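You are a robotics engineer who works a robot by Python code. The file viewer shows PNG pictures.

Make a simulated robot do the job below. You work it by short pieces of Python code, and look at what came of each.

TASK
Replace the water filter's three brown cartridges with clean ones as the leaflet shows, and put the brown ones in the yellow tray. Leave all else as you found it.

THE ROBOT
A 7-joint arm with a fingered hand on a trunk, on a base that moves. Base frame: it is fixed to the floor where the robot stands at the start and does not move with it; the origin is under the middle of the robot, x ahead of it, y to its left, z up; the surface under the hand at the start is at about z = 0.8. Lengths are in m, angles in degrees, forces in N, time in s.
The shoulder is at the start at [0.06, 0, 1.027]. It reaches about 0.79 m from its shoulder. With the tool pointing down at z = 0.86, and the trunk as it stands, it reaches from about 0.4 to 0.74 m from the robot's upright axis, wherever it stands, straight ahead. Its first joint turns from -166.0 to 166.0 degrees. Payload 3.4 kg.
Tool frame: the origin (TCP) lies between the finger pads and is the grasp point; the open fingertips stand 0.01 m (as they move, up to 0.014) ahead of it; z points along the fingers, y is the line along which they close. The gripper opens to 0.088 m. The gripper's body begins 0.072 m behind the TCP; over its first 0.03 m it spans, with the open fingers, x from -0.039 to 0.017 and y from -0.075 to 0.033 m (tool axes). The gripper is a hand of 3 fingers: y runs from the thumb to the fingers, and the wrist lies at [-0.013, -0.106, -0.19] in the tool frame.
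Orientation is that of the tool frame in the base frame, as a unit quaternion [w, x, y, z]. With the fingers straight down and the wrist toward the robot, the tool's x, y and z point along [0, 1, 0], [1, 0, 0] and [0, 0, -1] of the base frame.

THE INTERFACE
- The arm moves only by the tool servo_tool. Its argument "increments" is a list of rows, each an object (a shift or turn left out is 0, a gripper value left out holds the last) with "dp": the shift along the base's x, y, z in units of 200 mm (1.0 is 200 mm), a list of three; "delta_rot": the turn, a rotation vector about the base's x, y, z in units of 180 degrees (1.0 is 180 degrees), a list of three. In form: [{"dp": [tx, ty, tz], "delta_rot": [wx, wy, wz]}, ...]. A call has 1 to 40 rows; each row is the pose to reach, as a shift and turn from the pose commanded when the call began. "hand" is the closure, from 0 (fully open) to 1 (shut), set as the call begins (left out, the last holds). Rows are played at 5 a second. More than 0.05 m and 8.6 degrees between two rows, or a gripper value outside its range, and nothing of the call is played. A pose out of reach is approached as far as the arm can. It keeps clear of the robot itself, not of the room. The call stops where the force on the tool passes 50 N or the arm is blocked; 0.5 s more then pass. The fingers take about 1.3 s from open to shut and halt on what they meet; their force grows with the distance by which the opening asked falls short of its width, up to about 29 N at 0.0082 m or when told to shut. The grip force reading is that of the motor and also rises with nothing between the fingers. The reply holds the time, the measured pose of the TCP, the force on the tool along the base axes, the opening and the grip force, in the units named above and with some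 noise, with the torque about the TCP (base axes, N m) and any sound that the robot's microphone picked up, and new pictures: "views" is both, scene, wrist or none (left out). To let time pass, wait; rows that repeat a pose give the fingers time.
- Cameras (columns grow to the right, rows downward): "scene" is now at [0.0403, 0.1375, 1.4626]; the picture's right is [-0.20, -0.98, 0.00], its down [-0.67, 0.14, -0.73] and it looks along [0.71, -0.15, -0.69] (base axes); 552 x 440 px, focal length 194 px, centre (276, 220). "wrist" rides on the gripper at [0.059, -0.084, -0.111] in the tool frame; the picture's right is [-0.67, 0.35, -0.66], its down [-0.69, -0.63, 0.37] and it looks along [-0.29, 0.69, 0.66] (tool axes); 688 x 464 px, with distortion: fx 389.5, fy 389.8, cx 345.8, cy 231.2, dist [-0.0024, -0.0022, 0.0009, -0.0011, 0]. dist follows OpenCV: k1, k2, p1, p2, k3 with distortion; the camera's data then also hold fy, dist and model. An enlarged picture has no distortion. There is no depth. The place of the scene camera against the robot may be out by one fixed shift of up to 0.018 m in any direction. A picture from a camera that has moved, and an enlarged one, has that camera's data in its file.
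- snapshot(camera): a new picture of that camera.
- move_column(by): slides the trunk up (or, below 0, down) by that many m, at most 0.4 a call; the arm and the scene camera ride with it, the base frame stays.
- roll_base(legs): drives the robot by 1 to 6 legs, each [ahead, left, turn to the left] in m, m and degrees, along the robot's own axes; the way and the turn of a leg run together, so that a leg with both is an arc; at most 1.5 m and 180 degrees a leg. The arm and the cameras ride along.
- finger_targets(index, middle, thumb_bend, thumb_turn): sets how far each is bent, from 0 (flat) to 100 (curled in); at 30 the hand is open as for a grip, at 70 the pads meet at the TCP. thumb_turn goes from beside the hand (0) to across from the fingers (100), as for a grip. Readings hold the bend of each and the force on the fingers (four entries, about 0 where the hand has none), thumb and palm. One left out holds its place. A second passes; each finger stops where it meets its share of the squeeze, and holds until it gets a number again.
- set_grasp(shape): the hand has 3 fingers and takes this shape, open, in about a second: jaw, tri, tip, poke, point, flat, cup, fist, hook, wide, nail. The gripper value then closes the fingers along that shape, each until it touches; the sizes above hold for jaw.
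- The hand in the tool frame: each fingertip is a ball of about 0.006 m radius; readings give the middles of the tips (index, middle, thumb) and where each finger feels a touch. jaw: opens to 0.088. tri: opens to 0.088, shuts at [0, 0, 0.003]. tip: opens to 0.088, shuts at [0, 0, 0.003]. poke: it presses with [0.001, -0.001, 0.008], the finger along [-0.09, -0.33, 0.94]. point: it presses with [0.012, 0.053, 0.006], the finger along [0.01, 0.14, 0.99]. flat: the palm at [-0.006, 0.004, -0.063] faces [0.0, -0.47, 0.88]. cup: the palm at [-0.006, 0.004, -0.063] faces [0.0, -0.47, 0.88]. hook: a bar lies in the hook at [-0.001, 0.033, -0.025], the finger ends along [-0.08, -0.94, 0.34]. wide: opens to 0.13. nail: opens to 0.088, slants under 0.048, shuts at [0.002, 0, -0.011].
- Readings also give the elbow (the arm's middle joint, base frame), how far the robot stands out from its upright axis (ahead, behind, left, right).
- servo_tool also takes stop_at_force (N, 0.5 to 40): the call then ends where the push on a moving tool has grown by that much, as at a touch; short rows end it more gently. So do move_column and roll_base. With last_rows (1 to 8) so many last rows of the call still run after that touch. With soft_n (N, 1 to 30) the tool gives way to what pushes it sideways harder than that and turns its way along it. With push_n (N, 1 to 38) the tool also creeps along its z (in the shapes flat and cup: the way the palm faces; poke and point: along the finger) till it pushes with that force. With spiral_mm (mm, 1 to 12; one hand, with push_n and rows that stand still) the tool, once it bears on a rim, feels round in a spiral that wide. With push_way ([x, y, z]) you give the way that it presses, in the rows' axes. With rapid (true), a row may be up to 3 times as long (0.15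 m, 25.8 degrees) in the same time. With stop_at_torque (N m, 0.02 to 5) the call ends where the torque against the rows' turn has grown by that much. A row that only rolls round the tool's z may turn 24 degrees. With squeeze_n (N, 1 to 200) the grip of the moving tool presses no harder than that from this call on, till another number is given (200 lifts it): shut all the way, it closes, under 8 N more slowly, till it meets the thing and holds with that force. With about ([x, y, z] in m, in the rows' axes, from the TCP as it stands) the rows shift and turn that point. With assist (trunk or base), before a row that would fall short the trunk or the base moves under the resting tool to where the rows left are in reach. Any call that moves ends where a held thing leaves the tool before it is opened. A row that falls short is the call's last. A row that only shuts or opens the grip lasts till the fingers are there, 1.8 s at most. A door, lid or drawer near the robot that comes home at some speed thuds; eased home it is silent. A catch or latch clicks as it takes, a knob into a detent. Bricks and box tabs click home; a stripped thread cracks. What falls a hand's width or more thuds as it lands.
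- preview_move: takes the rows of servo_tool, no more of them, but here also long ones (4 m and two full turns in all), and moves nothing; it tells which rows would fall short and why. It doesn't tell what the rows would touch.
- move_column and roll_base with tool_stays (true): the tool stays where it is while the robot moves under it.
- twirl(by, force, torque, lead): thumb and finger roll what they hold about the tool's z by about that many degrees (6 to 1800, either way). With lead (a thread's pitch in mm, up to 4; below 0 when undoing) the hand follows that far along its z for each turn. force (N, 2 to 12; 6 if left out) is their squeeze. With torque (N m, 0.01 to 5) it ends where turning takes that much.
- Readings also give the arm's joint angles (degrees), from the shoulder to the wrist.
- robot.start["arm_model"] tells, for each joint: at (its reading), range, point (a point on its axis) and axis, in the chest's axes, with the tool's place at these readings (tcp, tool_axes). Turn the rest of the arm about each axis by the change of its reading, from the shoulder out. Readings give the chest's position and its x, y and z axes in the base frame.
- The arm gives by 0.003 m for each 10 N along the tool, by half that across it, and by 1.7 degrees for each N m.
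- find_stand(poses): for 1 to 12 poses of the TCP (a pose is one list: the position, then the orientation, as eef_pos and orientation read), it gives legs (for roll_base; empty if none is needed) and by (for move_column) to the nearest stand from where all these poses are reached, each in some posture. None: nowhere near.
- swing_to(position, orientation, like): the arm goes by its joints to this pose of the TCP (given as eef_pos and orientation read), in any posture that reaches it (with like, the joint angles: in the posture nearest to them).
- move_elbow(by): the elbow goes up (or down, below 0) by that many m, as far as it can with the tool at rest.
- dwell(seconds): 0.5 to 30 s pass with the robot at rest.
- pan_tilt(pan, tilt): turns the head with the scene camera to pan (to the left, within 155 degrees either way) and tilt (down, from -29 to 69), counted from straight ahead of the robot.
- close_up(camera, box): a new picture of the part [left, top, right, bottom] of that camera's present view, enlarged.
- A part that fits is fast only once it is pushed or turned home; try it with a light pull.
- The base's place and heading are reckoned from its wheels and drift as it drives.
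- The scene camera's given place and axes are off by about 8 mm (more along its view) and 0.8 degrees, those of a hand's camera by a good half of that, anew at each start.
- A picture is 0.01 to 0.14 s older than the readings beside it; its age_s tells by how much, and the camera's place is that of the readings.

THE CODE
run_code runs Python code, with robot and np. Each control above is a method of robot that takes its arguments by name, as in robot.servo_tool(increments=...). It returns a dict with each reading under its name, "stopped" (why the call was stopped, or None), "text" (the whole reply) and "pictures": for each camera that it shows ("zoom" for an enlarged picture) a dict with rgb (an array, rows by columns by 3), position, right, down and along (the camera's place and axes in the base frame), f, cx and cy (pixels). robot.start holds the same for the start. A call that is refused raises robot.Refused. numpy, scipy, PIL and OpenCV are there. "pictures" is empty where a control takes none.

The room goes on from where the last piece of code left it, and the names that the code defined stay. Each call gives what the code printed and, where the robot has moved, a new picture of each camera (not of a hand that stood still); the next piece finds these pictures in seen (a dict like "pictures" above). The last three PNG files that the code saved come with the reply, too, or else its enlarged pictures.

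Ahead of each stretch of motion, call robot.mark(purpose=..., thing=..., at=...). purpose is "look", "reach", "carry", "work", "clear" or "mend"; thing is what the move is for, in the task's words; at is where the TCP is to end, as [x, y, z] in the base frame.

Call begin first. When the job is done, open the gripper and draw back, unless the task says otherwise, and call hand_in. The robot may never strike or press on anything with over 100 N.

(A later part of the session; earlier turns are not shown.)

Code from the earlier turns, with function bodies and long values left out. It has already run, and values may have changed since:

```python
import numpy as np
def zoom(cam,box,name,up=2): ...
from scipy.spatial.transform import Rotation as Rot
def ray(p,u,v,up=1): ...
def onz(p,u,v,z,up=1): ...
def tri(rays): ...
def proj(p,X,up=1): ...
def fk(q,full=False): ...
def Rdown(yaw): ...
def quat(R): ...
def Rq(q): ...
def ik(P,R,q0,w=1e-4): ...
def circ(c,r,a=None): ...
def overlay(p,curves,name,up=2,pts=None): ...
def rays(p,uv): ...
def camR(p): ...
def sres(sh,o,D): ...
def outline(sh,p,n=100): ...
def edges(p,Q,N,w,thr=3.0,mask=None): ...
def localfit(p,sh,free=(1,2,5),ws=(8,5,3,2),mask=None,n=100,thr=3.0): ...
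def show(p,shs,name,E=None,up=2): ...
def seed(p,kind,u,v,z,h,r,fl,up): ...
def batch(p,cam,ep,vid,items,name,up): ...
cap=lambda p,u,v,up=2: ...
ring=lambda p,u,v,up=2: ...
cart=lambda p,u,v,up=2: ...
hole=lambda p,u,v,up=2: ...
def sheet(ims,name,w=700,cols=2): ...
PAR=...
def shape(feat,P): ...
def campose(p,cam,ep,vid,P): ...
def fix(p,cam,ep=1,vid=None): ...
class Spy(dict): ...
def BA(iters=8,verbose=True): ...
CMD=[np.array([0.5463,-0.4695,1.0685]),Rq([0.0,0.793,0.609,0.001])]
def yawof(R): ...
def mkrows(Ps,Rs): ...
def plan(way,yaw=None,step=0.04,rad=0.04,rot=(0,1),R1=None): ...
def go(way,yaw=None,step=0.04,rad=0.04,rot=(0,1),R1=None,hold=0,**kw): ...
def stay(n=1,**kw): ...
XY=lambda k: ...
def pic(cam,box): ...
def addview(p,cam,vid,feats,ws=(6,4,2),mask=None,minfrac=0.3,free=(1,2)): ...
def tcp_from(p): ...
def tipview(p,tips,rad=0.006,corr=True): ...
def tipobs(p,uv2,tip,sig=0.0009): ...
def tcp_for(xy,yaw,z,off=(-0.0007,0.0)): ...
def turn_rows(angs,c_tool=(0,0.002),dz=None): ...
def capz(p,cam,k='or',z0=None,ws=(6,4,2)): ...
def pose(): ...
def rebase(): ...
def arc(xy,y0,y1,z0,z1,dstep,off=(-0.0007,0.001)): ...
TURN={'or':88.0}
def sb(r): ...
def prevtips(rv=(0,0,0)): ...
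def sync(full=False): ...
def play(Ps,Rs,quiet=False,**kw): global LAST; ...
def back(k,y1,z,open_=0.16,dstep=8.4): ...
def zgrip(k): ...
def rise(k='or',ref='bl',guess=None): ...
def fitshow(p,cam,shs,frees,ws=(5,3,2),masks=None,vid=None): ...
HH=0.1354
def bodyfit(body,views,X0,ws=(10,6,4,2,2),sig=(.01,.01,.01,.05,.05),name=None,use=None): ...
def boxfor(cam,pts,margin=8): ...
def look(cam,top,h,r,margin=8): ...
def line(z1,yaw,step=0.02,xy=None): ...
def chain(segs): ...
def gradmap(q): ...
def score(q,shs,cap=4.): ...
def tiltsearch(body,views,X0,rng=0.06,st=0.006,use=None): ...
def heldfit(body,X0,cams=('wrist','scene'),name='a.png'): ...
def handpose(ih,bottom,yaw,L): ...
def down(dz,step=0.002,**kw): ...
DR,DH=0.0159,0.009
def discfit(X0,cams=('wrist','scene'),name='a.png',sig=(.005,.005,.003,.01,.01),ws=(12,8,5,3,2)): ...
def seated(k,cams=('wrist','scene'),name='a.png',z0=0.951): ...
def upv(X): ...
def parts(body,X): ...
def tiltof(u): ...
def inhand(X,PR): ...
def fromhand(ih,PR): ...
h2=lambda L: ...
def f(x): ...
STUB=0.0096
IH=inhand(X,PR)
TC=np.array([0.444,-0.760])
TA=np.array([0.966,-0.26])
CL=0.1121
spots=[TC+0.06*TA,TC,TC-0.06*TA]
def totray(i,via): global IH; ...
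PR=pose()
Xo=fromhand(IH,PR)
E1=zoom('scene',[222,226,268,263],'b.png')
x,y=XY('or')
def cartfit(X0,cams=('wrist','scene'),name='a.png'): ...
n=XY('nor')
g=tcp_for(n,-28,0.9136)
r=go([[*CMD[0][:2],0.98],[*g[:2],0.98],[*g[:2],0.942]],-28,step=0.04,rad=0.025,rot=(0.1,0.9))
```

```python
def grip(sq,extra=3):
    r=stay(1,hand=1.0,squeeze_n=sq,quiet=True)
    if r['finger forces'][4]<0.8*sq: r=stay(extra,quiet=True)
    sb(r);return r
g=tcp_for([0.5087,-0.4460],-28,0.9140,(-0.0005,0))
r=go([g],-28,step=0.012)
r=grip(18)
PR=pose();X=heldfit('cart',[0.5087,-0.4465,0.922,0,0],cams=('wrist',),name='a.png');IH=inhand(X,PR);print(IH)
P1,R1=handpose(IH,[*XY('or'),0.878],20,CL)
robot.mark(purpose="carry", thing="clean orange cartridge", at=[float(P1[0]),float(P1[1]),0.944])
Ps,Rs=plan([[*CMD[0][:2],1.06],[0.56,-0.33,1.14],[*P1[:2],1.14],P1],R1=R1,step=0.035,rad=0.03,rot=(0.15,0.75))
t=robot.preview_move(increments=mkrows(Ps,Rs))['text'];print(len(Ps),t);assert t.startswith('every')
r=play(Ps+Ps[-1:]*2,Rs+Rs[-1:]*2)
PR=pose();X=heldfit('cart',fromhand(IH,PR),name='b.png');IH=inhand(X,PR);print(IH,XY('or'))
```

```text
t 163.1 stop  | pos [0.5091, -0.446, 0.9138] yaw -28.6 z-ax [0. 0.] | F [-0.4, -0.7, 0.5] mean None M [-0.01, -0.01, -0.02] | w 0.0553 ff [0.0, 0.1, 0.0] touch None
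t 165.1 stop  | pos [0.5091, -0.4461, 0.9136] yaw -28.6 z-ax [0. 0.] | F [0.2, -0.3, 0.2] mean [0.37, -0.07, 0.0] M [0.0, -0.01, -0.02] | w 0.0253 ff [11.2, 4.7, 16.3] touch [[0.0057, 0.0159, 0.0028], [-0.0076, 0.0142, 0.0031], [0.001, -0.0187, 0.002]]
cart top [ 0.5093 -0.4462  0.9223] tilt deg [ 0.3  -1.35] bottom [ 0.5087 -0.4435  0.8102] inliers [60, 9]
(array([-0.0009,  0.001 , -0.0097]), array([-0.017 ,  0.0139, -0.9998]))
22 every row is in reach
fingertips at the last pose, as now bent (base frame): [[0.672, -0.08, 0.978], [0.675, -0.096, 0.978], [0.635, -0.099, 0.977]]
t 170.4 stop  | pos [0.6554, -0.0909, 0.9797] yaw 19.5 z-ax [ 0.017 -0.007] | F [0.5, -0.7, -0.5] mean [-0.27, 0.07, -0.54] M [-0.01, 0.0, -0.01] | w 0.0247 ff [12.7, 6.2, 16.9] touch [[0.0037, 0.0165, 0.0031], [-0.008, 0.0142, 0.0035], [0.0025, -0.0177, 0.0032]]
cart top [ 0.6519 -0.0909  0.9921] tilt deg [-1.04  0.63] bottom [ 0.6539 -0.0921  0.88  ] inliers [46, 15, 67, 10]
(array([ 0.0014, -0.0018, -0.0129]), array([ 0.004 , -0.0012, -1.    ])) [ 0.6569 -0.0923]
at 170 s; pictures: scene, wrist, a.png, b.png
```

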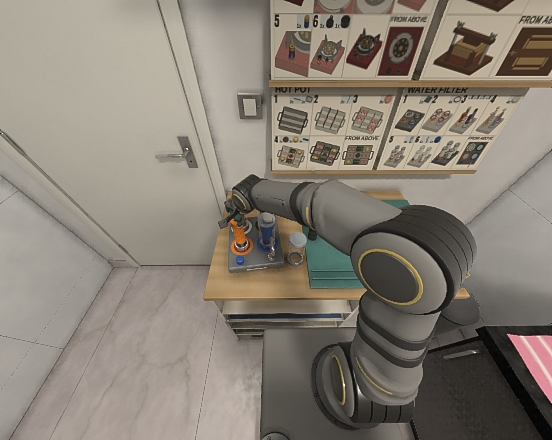

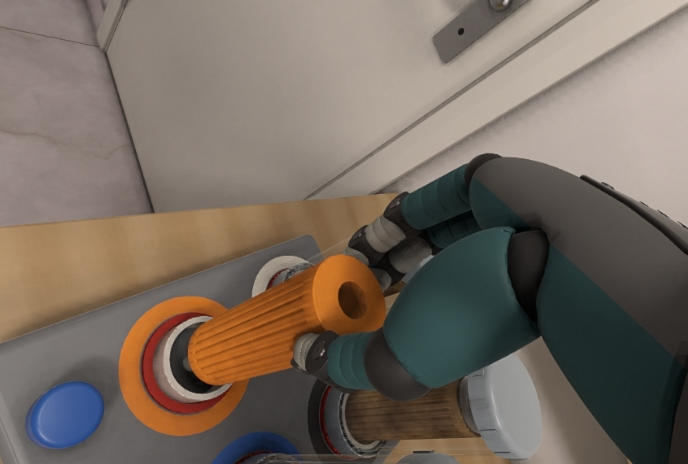

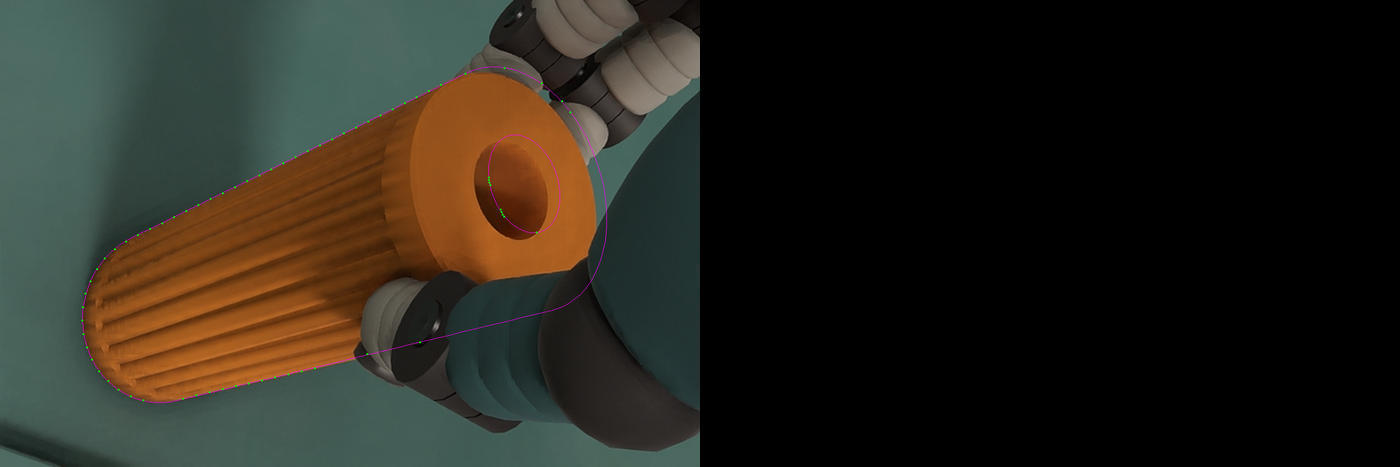

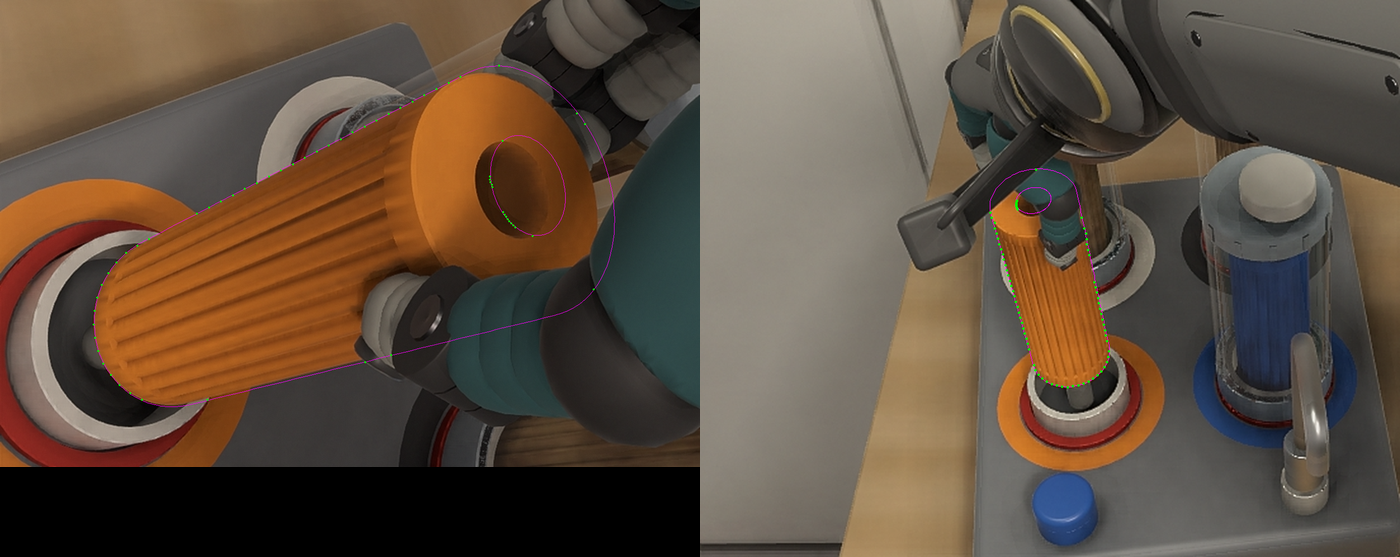

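```python
def xysearch(q,sh,rng=0.004,st=0.0004):
    best=(-1,None)
    for dx in np.arange(-rng,rng+1e-9,st):
        for dy in np.arange(-rng,rng+1e-9,st):
            s2=list(sh);s2[1]+=dx;s2[2]+=dy;sc=score(q,[s2],cap=6)
            if sc>best[0]: best=(sc,s2)
    return best[1]
def ringoff(p,cam,k):
    q=fix(p,cam);sh=shape('ring_'+k,PAR);s2=xysearch(q,sh,0.003,0.0006);s2,E,e=localfit(q,s2,free=(1,2),ws=(3,2));d=np.array(s2[1:3])-sh[1:3]
    print('  ring offset',cam,np.round(d*1000,2),len(E),round(e,2));return d,len(E)
def heldfit(body,X0,cams=('wrist','scene'),name='a.png',k=None):
    L,rr={'housing':(HH,.036),'cart':(.1121,.026)}[body];X0=np.array(X0,float);vs=[]
    for c in cams:
        pts=np.r_[circ(X0[:3],rr),circ(X0[:3]-[0,0,L],rr)]
        if k: pts=np.r_[pts,circ([*XY(k),PAR['ring_z']],0.043)]
        p=pic(c,boxfor(c,pts,6))
        if k:
            d,n_=ringoff(p,c,k)
            if n_>35: p=dict(p);p['position']=np.array(p['position'])-np.r_[d,0]
        vs.append((p,c))
    q=fix(*vs[0]);top=parts(body,X0)[1 if body=='cart' else 0]
    s2=xysearch(q,top,0.005,0.0005);X0[:2]=s2[1:3]
    X=tiltsearch(body,vs,X0,rng=0.048,use=[1,2] if body=='housing' else [0])
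    return bodyfit(body,vs,X,ws=(6,4,3,2,2),sig=(.003,.003,.001,.05,.05),name=name)
X=heldfit('cart',[PR[0][0],PR[0][1],PR[0][2]+0.0085,0,0],name='b.png',k='or');IH=inhand(X,PR);print(IH,XY('or'),PR[0])
```

```text
ring offset wrist [-1.49 -0.07] 85 0.16
  ring offset scene [-0.13  0.29] 88 0.16
cart top [ 0.6548 -0.091   0.9875] tilt deg [-1.27  0.7 ] bottom [ 0.6573 -0.0924  0.8754] inliers [78, 90, 71, 45]
(array([ 0.0004,  0.0009, -0.0083]), array([ 0.0064, -0.0046, -1.    ])) [ 0.6569 -0.0923] [ 0.6542 -0.0917  0.9792]
at 170 s; pictures: b.png
```

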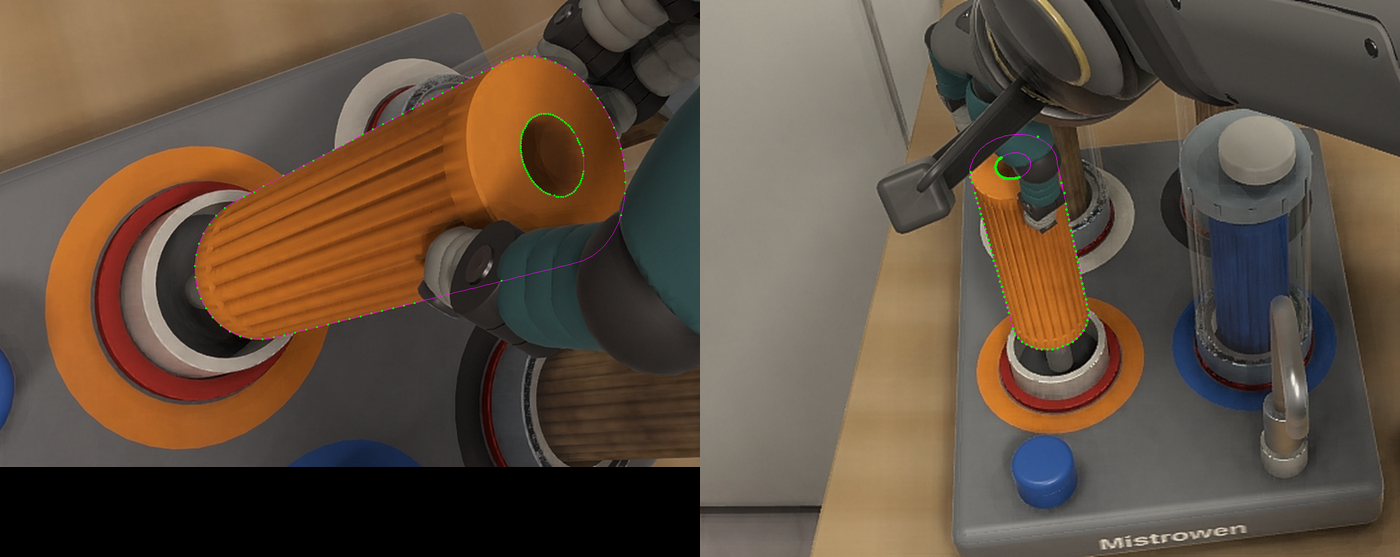

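```python
def aligned(X,L,bottom,gain=1.0):
    u=upv(X);b=X[:3]-L*u;Rc=Rot.from_rotvec(gain*np.cross(u,[0,0,1.])).as_matrix()
    return np.array(bottom,float)+Rc@(CMD[0]-b),Rc@CMD[1]
P1,R1=aligned(X,CL,[*XY('or'),0.871])
robot.mark(purpose="carry", thing="clean orange cartridge", at=[float(P1[0]),float(P1[1]),float(P1[2]-0.0315)])
Ps=[P1-[0,0,d] for d in np.r_[0,np.arange(0.002,0.0101,0.002),np.arange(0.013,0.0371,0.003)]]
r=play(Ps,[R1]*len(Ps),stop_at_force=5)
PR=pose();print(fromhand(IH,PR))
```

```text
t 174.2 stop stopped in row 15: the force on the tool changed by as much as was ask | pos [0.658, -0.0931, 0.9435] yaw 19.5 z-ax [-0.004  0.001] | F [0.3, 0.6, 0.2] mean None M [0.01, -0.03, -0.01] | w 0.0245 ff [12.6, 6.7, 17.3] touch [[0.0042, 0.0162, 0.0025], [-0.0083, 0.0141, 0.0022], [0.0013, -0.0191, 0.0014]]
[ 0.6583 -0.0928  0.9513 -0.0002  0.0033]
at 174 s; pictures: scene, wrist
```

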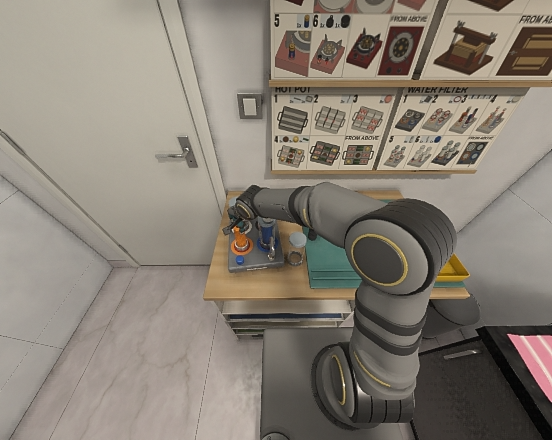

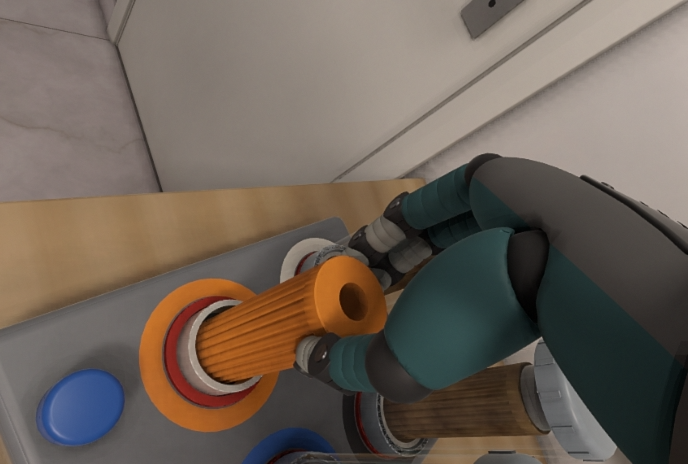

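```python
robot.mark(purpose="work", thing="clean orange cartridge", at=[float(v) for v in CMD[0]])
z0=CMD[0][2]
r=down(0.008,0.001,stop_at_force=10);print(r['text'][-300:]);print(fromhand(IH,pose()),CMD[0])
r=down(-0.0,1,quiet=True) if False else r
Ps=[CMD[0]+[0,0,z] for z in np.arange(0.001,0.0051,0.001)]
r=play(Ps,[CMD[1]]*len(Ps),stop_at_force=2.5);print(fromhand(IH,pose()),CMD[0])
```

```text
t 176.1 stop stopped in row 7: the force on the tool changed by as much as was aske | pos [0.6581, -0.0931, 0.9432] yaw 19.5 z-ax [-0.002  0.001] | F [1.0, 0.3, 2.4] mean None M [0.03, 0.0, 0.02] | w 0.0249 ff [13.0, 6.9, 17.7] touch [[0.0044, 0.0165, 0.003], [-0.0083, 0.0132, 0.0037], [0.0004, -0.0188, 0.0027]]
ition: [0.1447, -0.2421, 1.0259]
chest axes: [[0.9665, -0.2568, 0.0005], [0.2568, 0.9665, -0.0008], [-0.0003, 0.0009, 1.0]]
head pan, tilt: [0.0, 48.1]
stopped in row 7: the force on the tool changed by as much as was asked; the commanded pose now lies on the row's line, as far along as the tool got
[ 0.6583 -0.0927  0.9509 -0.0014  0.0031] [ 0.6577 -0.0931  0.9422]
t 177.4 stop  | pos [0.6587, -0.0925, 0.9464] yaw 19.5 z-ax [-0.002  0.001] | F [-0.1, -0.3, -0.4] mean None M [0.03, -0.01, 0.02] | w 0.0245 ff [11.9, 6.3, 16.8] touch [[0.0039, 0.0157, 0.0031], [-0.0077, 0.0144, 0.0029], [-0.0022, -0.0176, 0.0023]]
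[ 0.6597 -0.0929  0.9539 -0.0015  0.0024] [ 0.6577 -0.0931  0.9472]
at 177 s; pictures: scene, wrist
```

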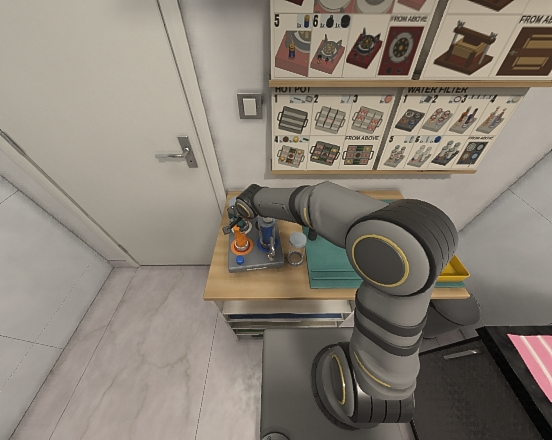

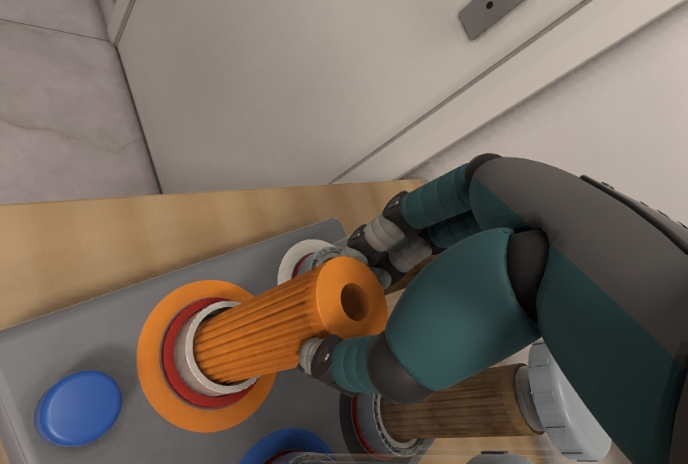

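```python
Ps=[CMD[0]+[-0.0008,0.0004,-z] for z in np.arange(0.002,0.0121,0.002)]
r=play(Ps,[CMD[1]]*len(Ps),stop_at_force=8)
robot.mark(purpose="clear", thing="clean orange cartridge", at=[float(v) for v in CMD[0]])
r=stay(1,hand=0.40)
seated('or',name='a.png')
XD=discfit([0.6312,-0.1891,0.998,0,0],cams=('scene',),name='b.png',sig=(.005,.005,.0005,.01,.01))
```

```text
t 179.1 stop stopped in row 6: the force on the tool changed by as much as was aske | pos [0.6576, -0.0921, 0.9423] yaw 19.5 z-ax [-0.002  0.001] | F [1.2, -0.1, 1.6] mean None M [0.03, 0.0, -0.03] | w 0.0248 ff [12.4, 6.3, 16.8] touch [[0.0044, 0.016, 0.0035], [-0.008, 0.0143, 0.0027], [0.0007, -0.0175, 0.0018]]
t 180.5 stop  | pos [0.657, -0.0922, 0.9423] yaw 19.5 z-ax [-0.004  0.001] | F [-0.5, -0.1, -0.4] mean [0.37, 0.25, 0.94] M [-0.02, -0.01, 0.01] | w 0.0545 ff [0.0, 0.0, 0.0] touch None
wrist hole xy off [ 0.98 -0.98] 97 0.2  or z 0.952 25
scene hole xy off [ 0.07 -0.3 ] 52 0.38  or z 0.9512 50
disc top [ 0.6312 -0.1899  0.998 ] tilt deg [-0.   -0.02] bottom [ 0.6312 -0.1899  0.998 ] inliers [41]
at 181 s; pictures: scene, wrist, a.png, b.png
```

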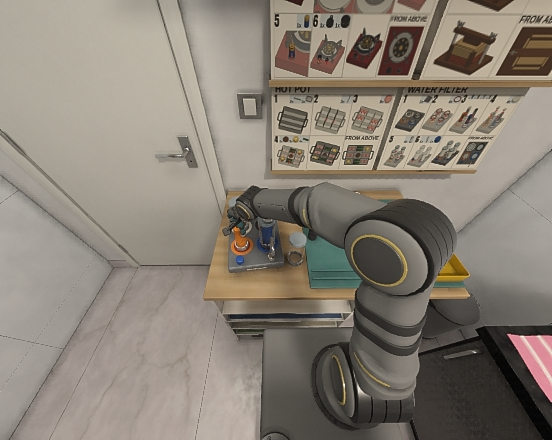

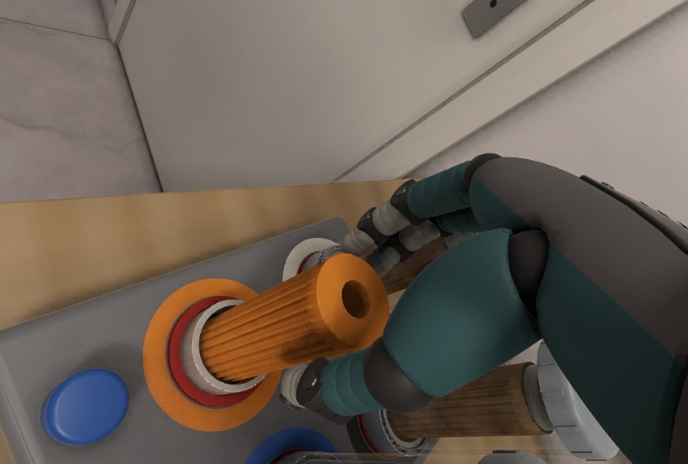

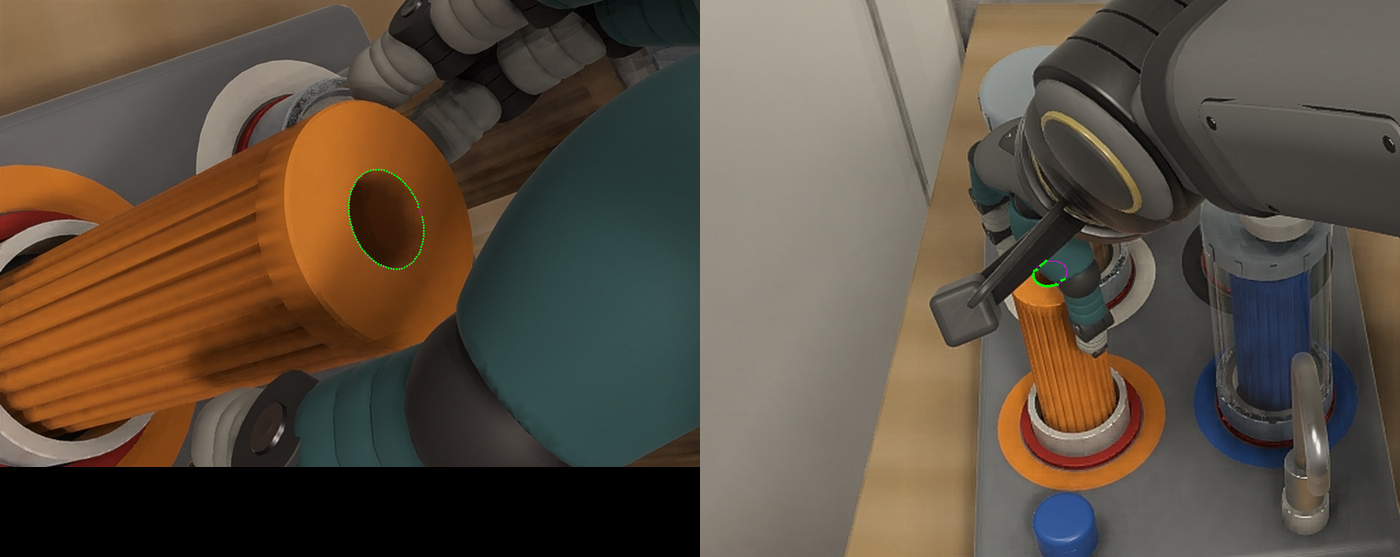

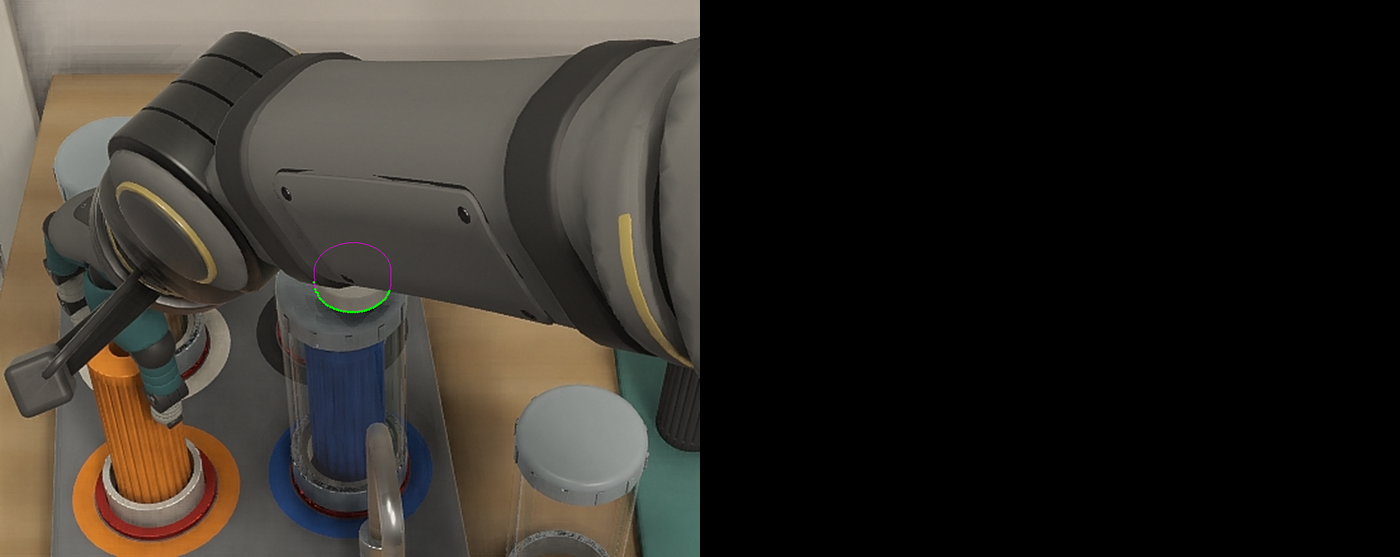

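```python
dxy=np.array([0.6312,-0.1895]);g=tcp_for(dxy,12,0.9975,(0,0))
robot.mark(purpose="reach", thing="disc from the orange ring", at=[float(v) for v in g])
r=go([[*CMD[0][:2],1.03],[*g[:2],1.03],[*g[:2],1.014]],12,step=0.025,rad=0.016,rot=(0.3,0.9),hold=1)
PR=pose();XD=discfit([*dxy,0.998,0,0],cams=('wrist',),name='a.png',sig=(.005,.005,.0005,.01,.01));print(PR[0],CMD[0])
```

```text
t 182.9 stop  | pos [0.6312, -0.1897, 1.0146] yaw 10.6 z-ax [-0.002  0.007] | F [0.4, 0.0, 0.2] mean None M [0.01, 0.0, 0.01] | w 0.054 ff [0.1, 0.0, 0.1] touch None
disc top [ 0.6321 -0.1893  0.9972] tilt deg [ 0.08 -0.03] bottom [ 0.6321 -0.1893  0.9972] inliers [100]
[ 0.6316 -0.1906  1.013 ] [ 0.6312 -0.1895  1.014 ]
at 183 s; pictures: scene, wrist, a.png
```

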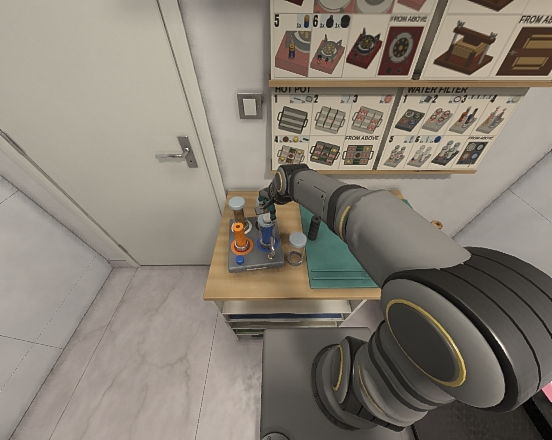

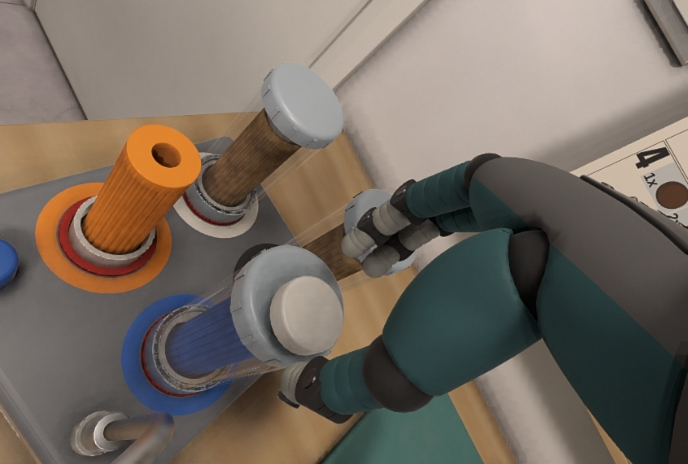

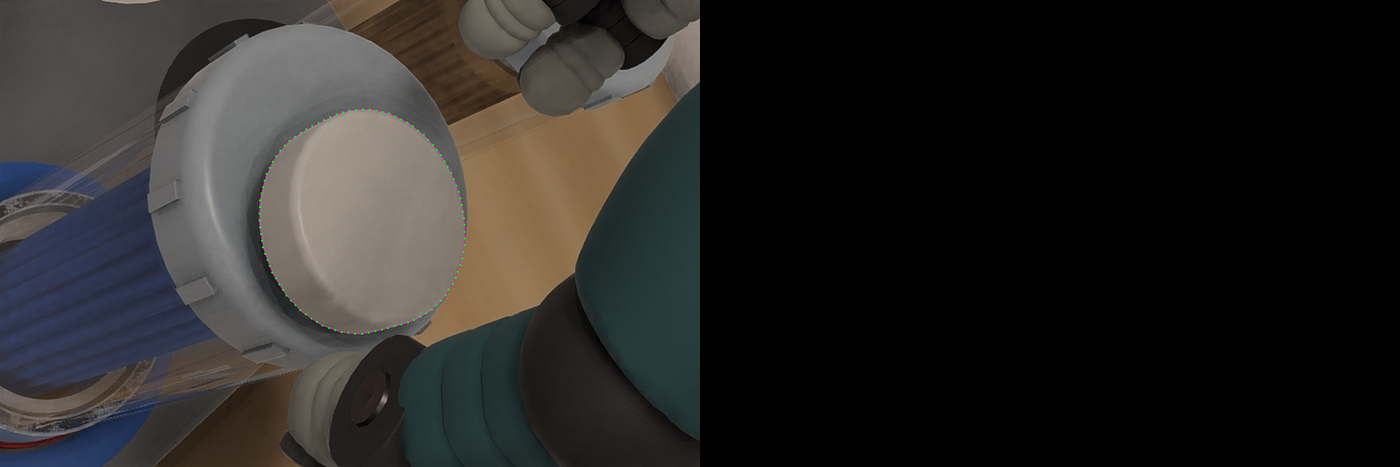

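```python
g=CMD[0]+[0.0004,0.0008,-0.0162]
r=go([g],step=0.008,hand=0.5,hold=1);print(pose()[0],r['fingertips'])
r=stay(8,hand=1.0,squeeze_n=5);print(r['fingertips'])
PR=pose();XD=discfit([0.632,-0.1893,0.9975,0,0],cams=('wrist',),name='a.png',sig=(.003,.003,.0005,.05,.05),ws=(8,5,3,2));IHD=inhand(XD,PR);print(IHD)
```

```text
t 184.3 stop  | pos [0.6306, -0.1884, 0.9981] yaw 10.6 z-ax [-0.002  0.007] | F [-1.2, -0.3, 0.5] mean None M [0.0, -0.01, 0.01] | w 0.0441 ff [0.0, 0.0, 0.0] touch None
[ 0.6314 -0.1886  0.9983] [[0.0053, 0.0276, 0.0044], [-0.0089, 0.0278, 0.0028], [0.0004, -0.0292, 0.0024]]
t 186.7 stop  | pos [0.6305, -0.1885, 0.9982] yaw 10.6 z-ax [-0.002  0.007] | F [0.4, -0.6, 0.0] mean [-0.15, -0.08, 0.08] M [0.02, 0.03, -0.01] | w 0.0242 ff [4.0, 1.3, 5.3] touch [[0.0039, 0.0143, 0.0042], [-0.008, 0.0131, 0.0049], [0.0, -0.0168, 0.0032]]
[[0.0058, 0.0163, 0.0042], [-0.0092, 0.0166, 0.0028], [0.0003, -0.021, 0.0029]]
disc top [ 0.6315 -0.1902  0.9976] tilt deg [0.43 1.04] bottom [ 0.6315 -0.1902  0.9976] inliers [62]
(array([-0.0015, -0.0001,  0.0009]), array([ 0.0223,  0.0107, -0.9997]))
at 187 s; pictures: scene, wrist, a.png
```

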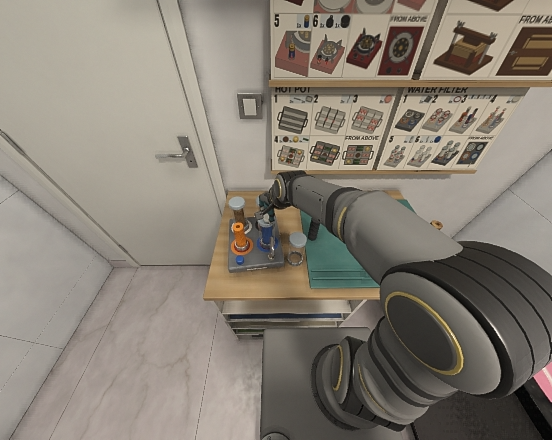

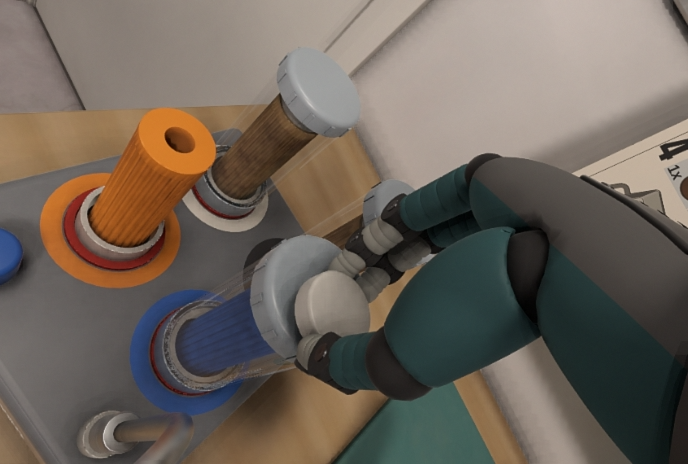

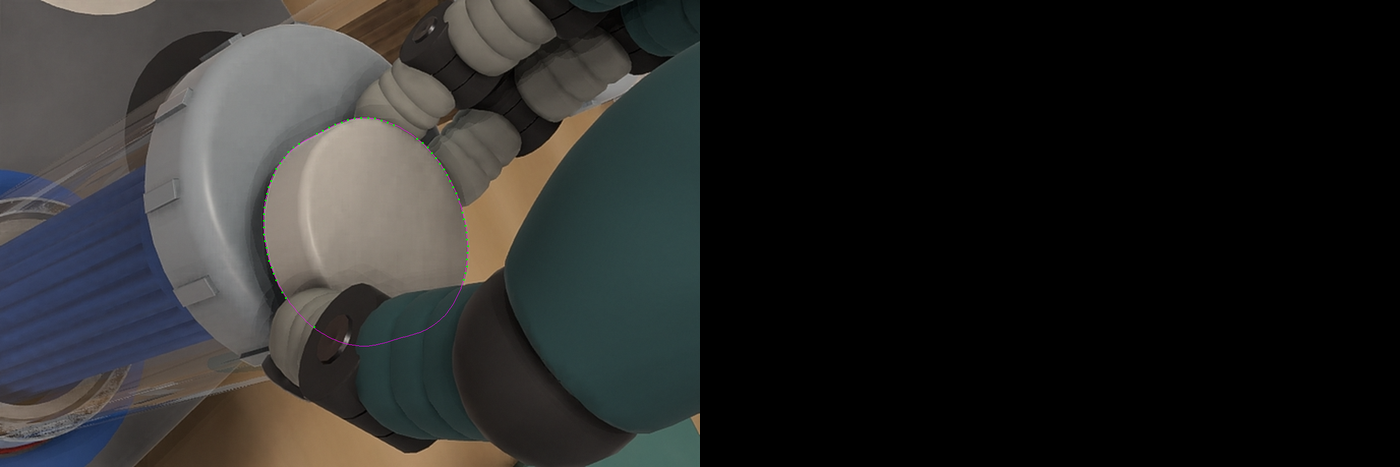

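```python
def holepos(k,cams=('wrist',),z0=0.9513):
    out=[]
    for c in cams:
        x,y=XY(k);pts=np.r_[circ([x,y,z0],.02),circ([x,y,PAR['ring_z']],.043)];p=pic(c,boxfor(c,pts,6));d,n_=ringoff(p,c,k);q=fix(p,c)
        sh=xysearch(q,['c',x,y,z0,0,.0072,0],0.004,0.0005);sh,E,e=localfit(q,sh,free=(1,2),ws=(3,2));h=np.array(sh[1:3])-d
        print('  hole',c,h,'off',np.round((h-[x,y])*1000,2),len(E),round(e,2));out.append(h)
    return np.mean(out,0)
hp=holepos('or',('wrist','scene'))
DL=DH+STUB
P1,R1=handpose((IHD[0],np.array([0,0,-1.])),[*hp,0.9513+0.006],18,DL)
robot.mark(purpose="carry", thing="disc onto the clean orange cartridge", at=[float(P1[0]),float(P1[1]),float(P1[2]-0.015)])
r=go([[*CMD[0][:2],1.02],[*P1[:2],1.02],P1],R1=R1,step=0.02,rad=0.012,rot=(0.1,0.8),hold=2)
def discheld(k,ih,name='a.png',cams=('wrist','scene')):
    PR=pose();X0=fromhand(ih,PR);vs=[]
    for c in cams:
        pts=np.r_[circ(X0[:3],.025),circ([*XY(k),PAR['ring_z']],.043)];p=pic(c,boxfor(c,pts,6));d,n_=ringoff(p,c,k)
        if n_>35: p=dict(p);p['position']=np.array(p['position'])-np.r_[d,0]
        vs.append((p,c))
    s2=xysearch(fix(*vs[0]),parts('disc',X0)[0],0.004,0.0005);X0[:2]=s2[1:3]
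    X=bodyfit('disc',vs,X0,ws=(4,3,2),sig=(.003,.003,.0007,.03,.03),name=name);print('  stub end',X[:3]-DL*upv(X));return X
XD=discheld('or',IHD);print(hp)
```

```text
ring offset wrist [0.83 1.09] 82 0.37
  hole wrist [ 0.657  -0.0922] off [0.03 0.13] 100 0.1
  ring offset scene [-0.09  0.27] 86 0.18
  hole scene [ 0.6568 -0.0926] off [-0.14 -0.27] 100 0.31
t 189.2 stop  | pos [0.6565, -0.0921, 0.9765] yaw 16.6 z-ax [ 0.003 -0.002] | F [0.8, -1.0, -0.3] mean [0.02, -0.05, 0.09] M [-0.01, 0.0, 0.0] | w 0.0242 ff [4.1, 1.2, 5.1] touch [[0.0036, 0.0131, 0.0033], [-0.0082, 0.0132, 0.0044], [0.0002, -0.0165, 0.0031]]
  ring offset wrist [0.28 0.38] 84 0.3
  ring offset scene [-0.11  0.28] 88 0.16
disc top [ 0.6562 -0.0947  0.9756] tilt deg [0.57 1.47] bottom [ 0.6562 -0.0947  0.9756] inliers [66, 54]
  stub end [ 0.656  -0.0951  0.957 ]
[ 0.6569 -0.0924]
at 189 s; pictures: scene, wrist, a.png
```

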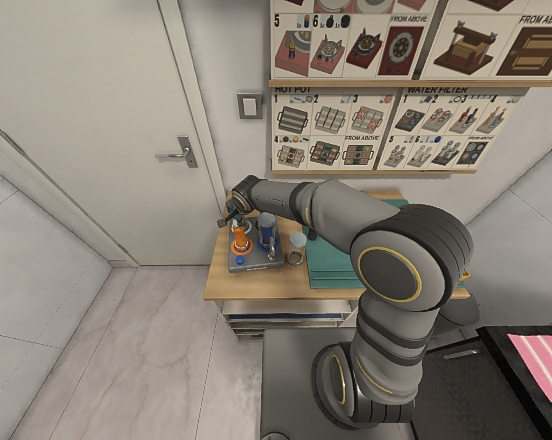

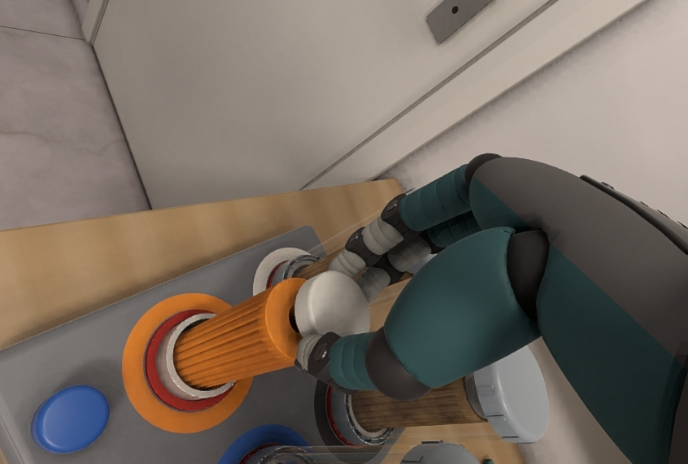

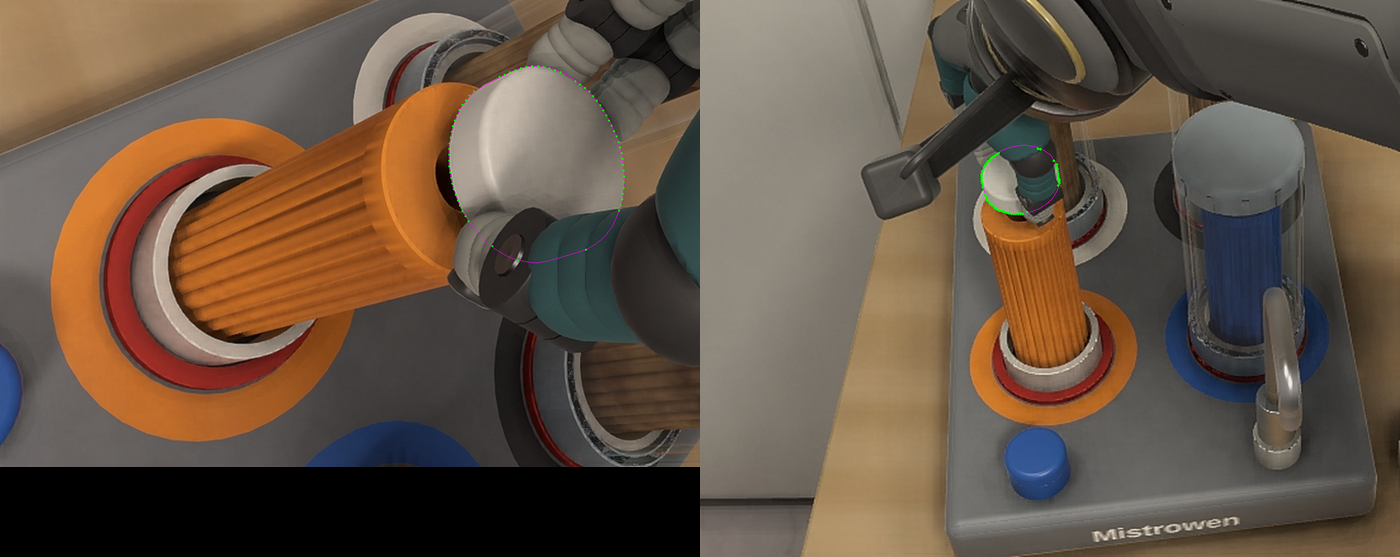

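```python
e=np.r_[hp,0.9545]-(XD[:3]-DL*upv(XD))
r=play([CMD[0]+e]*3,[CMD[1]]*3)
XD=discheld('or',IHD);print(hp)
```

```text
t 189.9 stop  | pos [0.6565, -0.0893, 0.9741] yaw 16.6 z-ax [ 0.004 -0.001] | F [0.0, 0.9, -0.7] mean [0.19, 0.02, 0.17] M [0.01, -0.03, -0.01] | w 0.0242 ff [4.1, 1.3, 5.2] touch [[0.0042, 0.0125, 0.0043], [-0.0082, 0.0133, 0.0045], [-0.0001, -0.0177, 0.0024]]
  ring offset wrist [ 0.33 -0.46] 81 0.45
  ring offset scene [-0.16  0.17] 89 0.17
disc top [ 0.6565 -0.0918  0.9723] tilt deg [0.76 0.35] bottom [ 0.6565 -0.0918  0.9723] inliers [63, 42]
  stub end [ 0.6563 -0.0919  0.9537]
[ 0.6569 -0.0924]
at 190 s; pictures: scene, wrist, a.png
```

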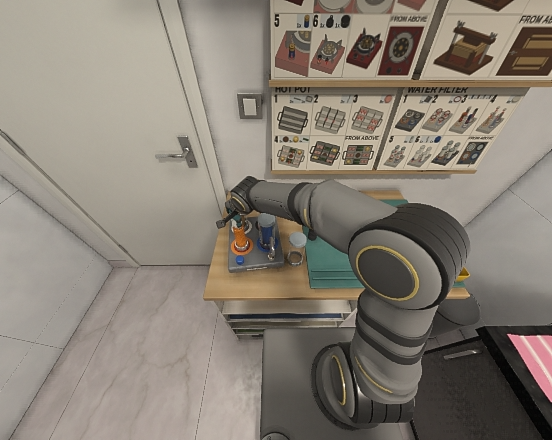

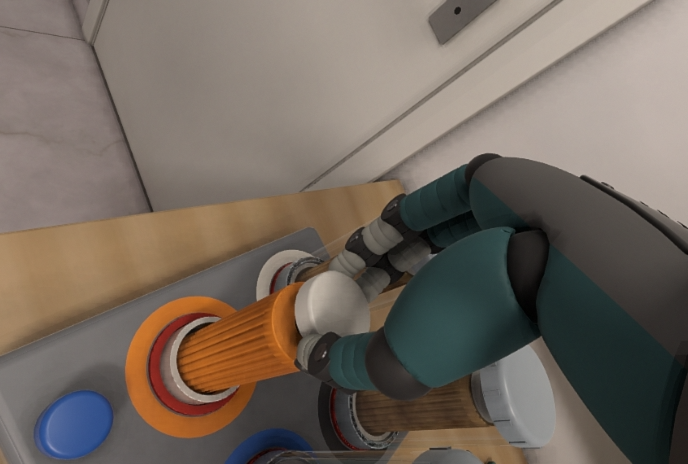

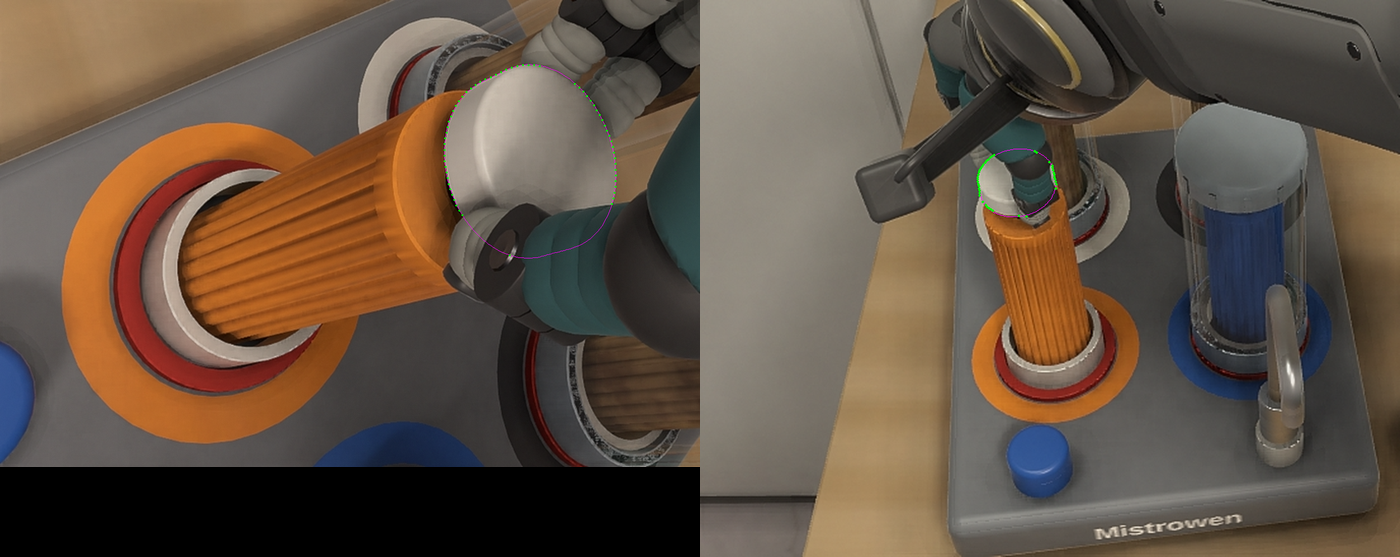

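```python
Ps=[CMD[0]+[0.0004,-0.0003,-z] for z in np.arange(0.001,0.0161,0.001)]
r=play(Ps,[CMD[1]]*len(Ps),stop_at_force=2.5)
XD=discheld('or',IHD)
```

```text
t 194.2 stop stopped in row 16: the force on the tool changed by as much as was ask | pos [0.6569, -0.0873, 0.9593] yaw 16.6 z-ax [ 0.003 -0.002] | F [-0.5, -0.5, 1.6] mean None M [-0.02, 0.06, 0.0] | w 0.0237 ff [3.9, 1.9, 6.1] touch [[0.0034, 0.0125, 0.0043], [-0.0079, 0.0138, 0.0033], [0.0, -0.0164, 0.0032]]
  ring offset wrist [-0.09 -0.35] 61 0.49
  ring offset scene [-0.15  0.23] 87 0.19
disc top [ 0.6575 -0.0904  0.9609] tilt deg [0.17 2.11] bottom [ 0.6575 -0.0904  0.9609] inliers [66, 41]
  stub end [ 0.6575 -0.0911  0.9423]
at 194 s; pictures: scene, wrist, a.png
```

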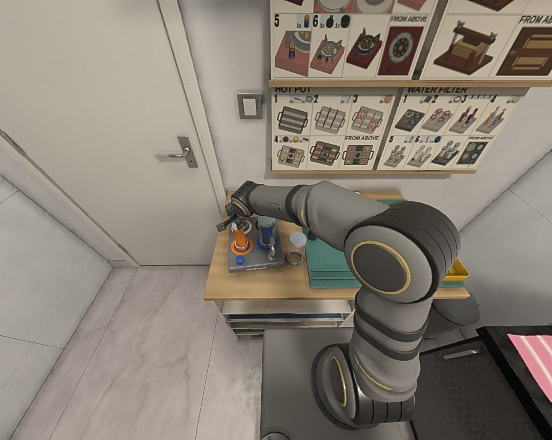

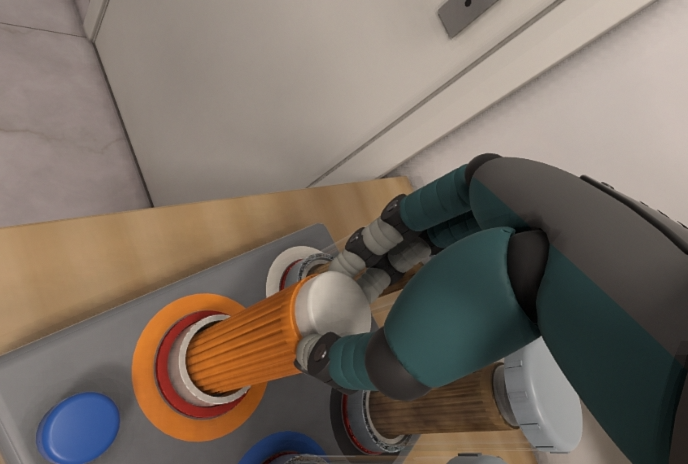

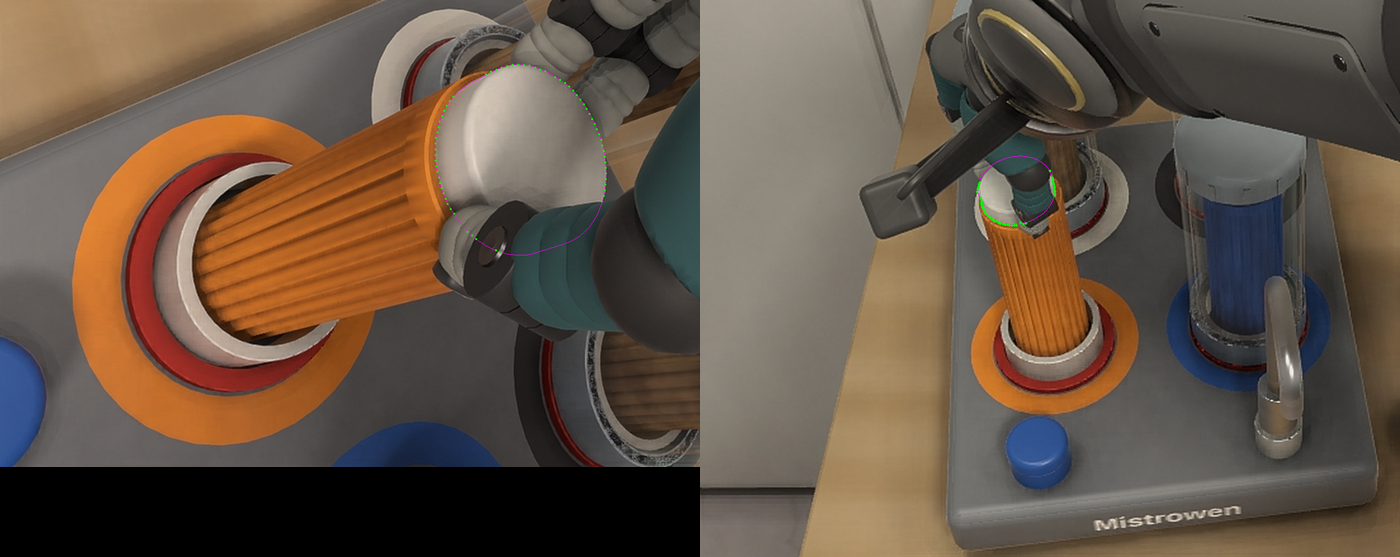

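```python
r=play([CMD[0]+[0,-0.0017,0.0005]]*2,[CMD[1]]*2,quiet=True)
robot.mark(purpose="clear", thing="disc on the clean orange cartridge", at=[float(v) for v in CMD[0]])
r=stay(1,hand=0.42)
XD=discheld('or',(np.array([0,0,-0.0005]),np.array([0,0,-1.])))
TURN['bk']=0.;TURN['wh']=0.
def prev(Ps,Rs):
    n=len(Ps);idx=np.unique(np.round(np.linspace(0,n-1,min(n,40))).astype(int))
    return robot.preview_move(increments=mkrows([Ps[i] for i in idx],[Rs[i] for i in idx]))['text'].split('\n')[0]
for lo,hi in ((-70,80),(-78,88),(-85,95)):
    g=tcp_for(XY('bk'),lo,zgrip('bk'),(-0.0007,0.001))
    Ps,Rs=chain([lambda:plan([[*CMD[0][:2],1.02],[*g[:2],1.02],g],lo,step=0.04,rad=0.02,rot=(0.15,0.85)),lambda:arc(XY('bk'),lo,hi,g[2],g[2],15),lambda:arc(XY('bk'),hi,lo,g[2],g[2],15)])
    print(lo,hi,len(Ps),prev(Ps,Rs))
```

```text
t 196.2 stop  | pos [0.6574, -0.0902, 0.9599] yaw 16.6 z-ax [ 0.003 -0.002] | F [-0.4, 0.1, 0.1] mean [0.09, 0.32, 0.24] M [-0.01, 0.0, -0.02] | w 0.0504 ff [0.0, 0.0, 0.0] touch None
  ring offset wrist [0.21 0.2 ] 84 0.26
  ring offset scene [-0.17  0.17] 89 0.19
disc top [ 0.6569 -0.0923  0.9605] tilt deg [-0.01  0.08] bottom [ 0.6569 -0.0923  0.9605] inliers [100, 50]
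  stub end [ 0.6569 -0.0924  0.9419]
-70 80 40 every row is in reach
-78 88 46 every row is in reach
-85 95 47 every row is in reach
at 196 s; pictures: scene, wrist, a.png
```

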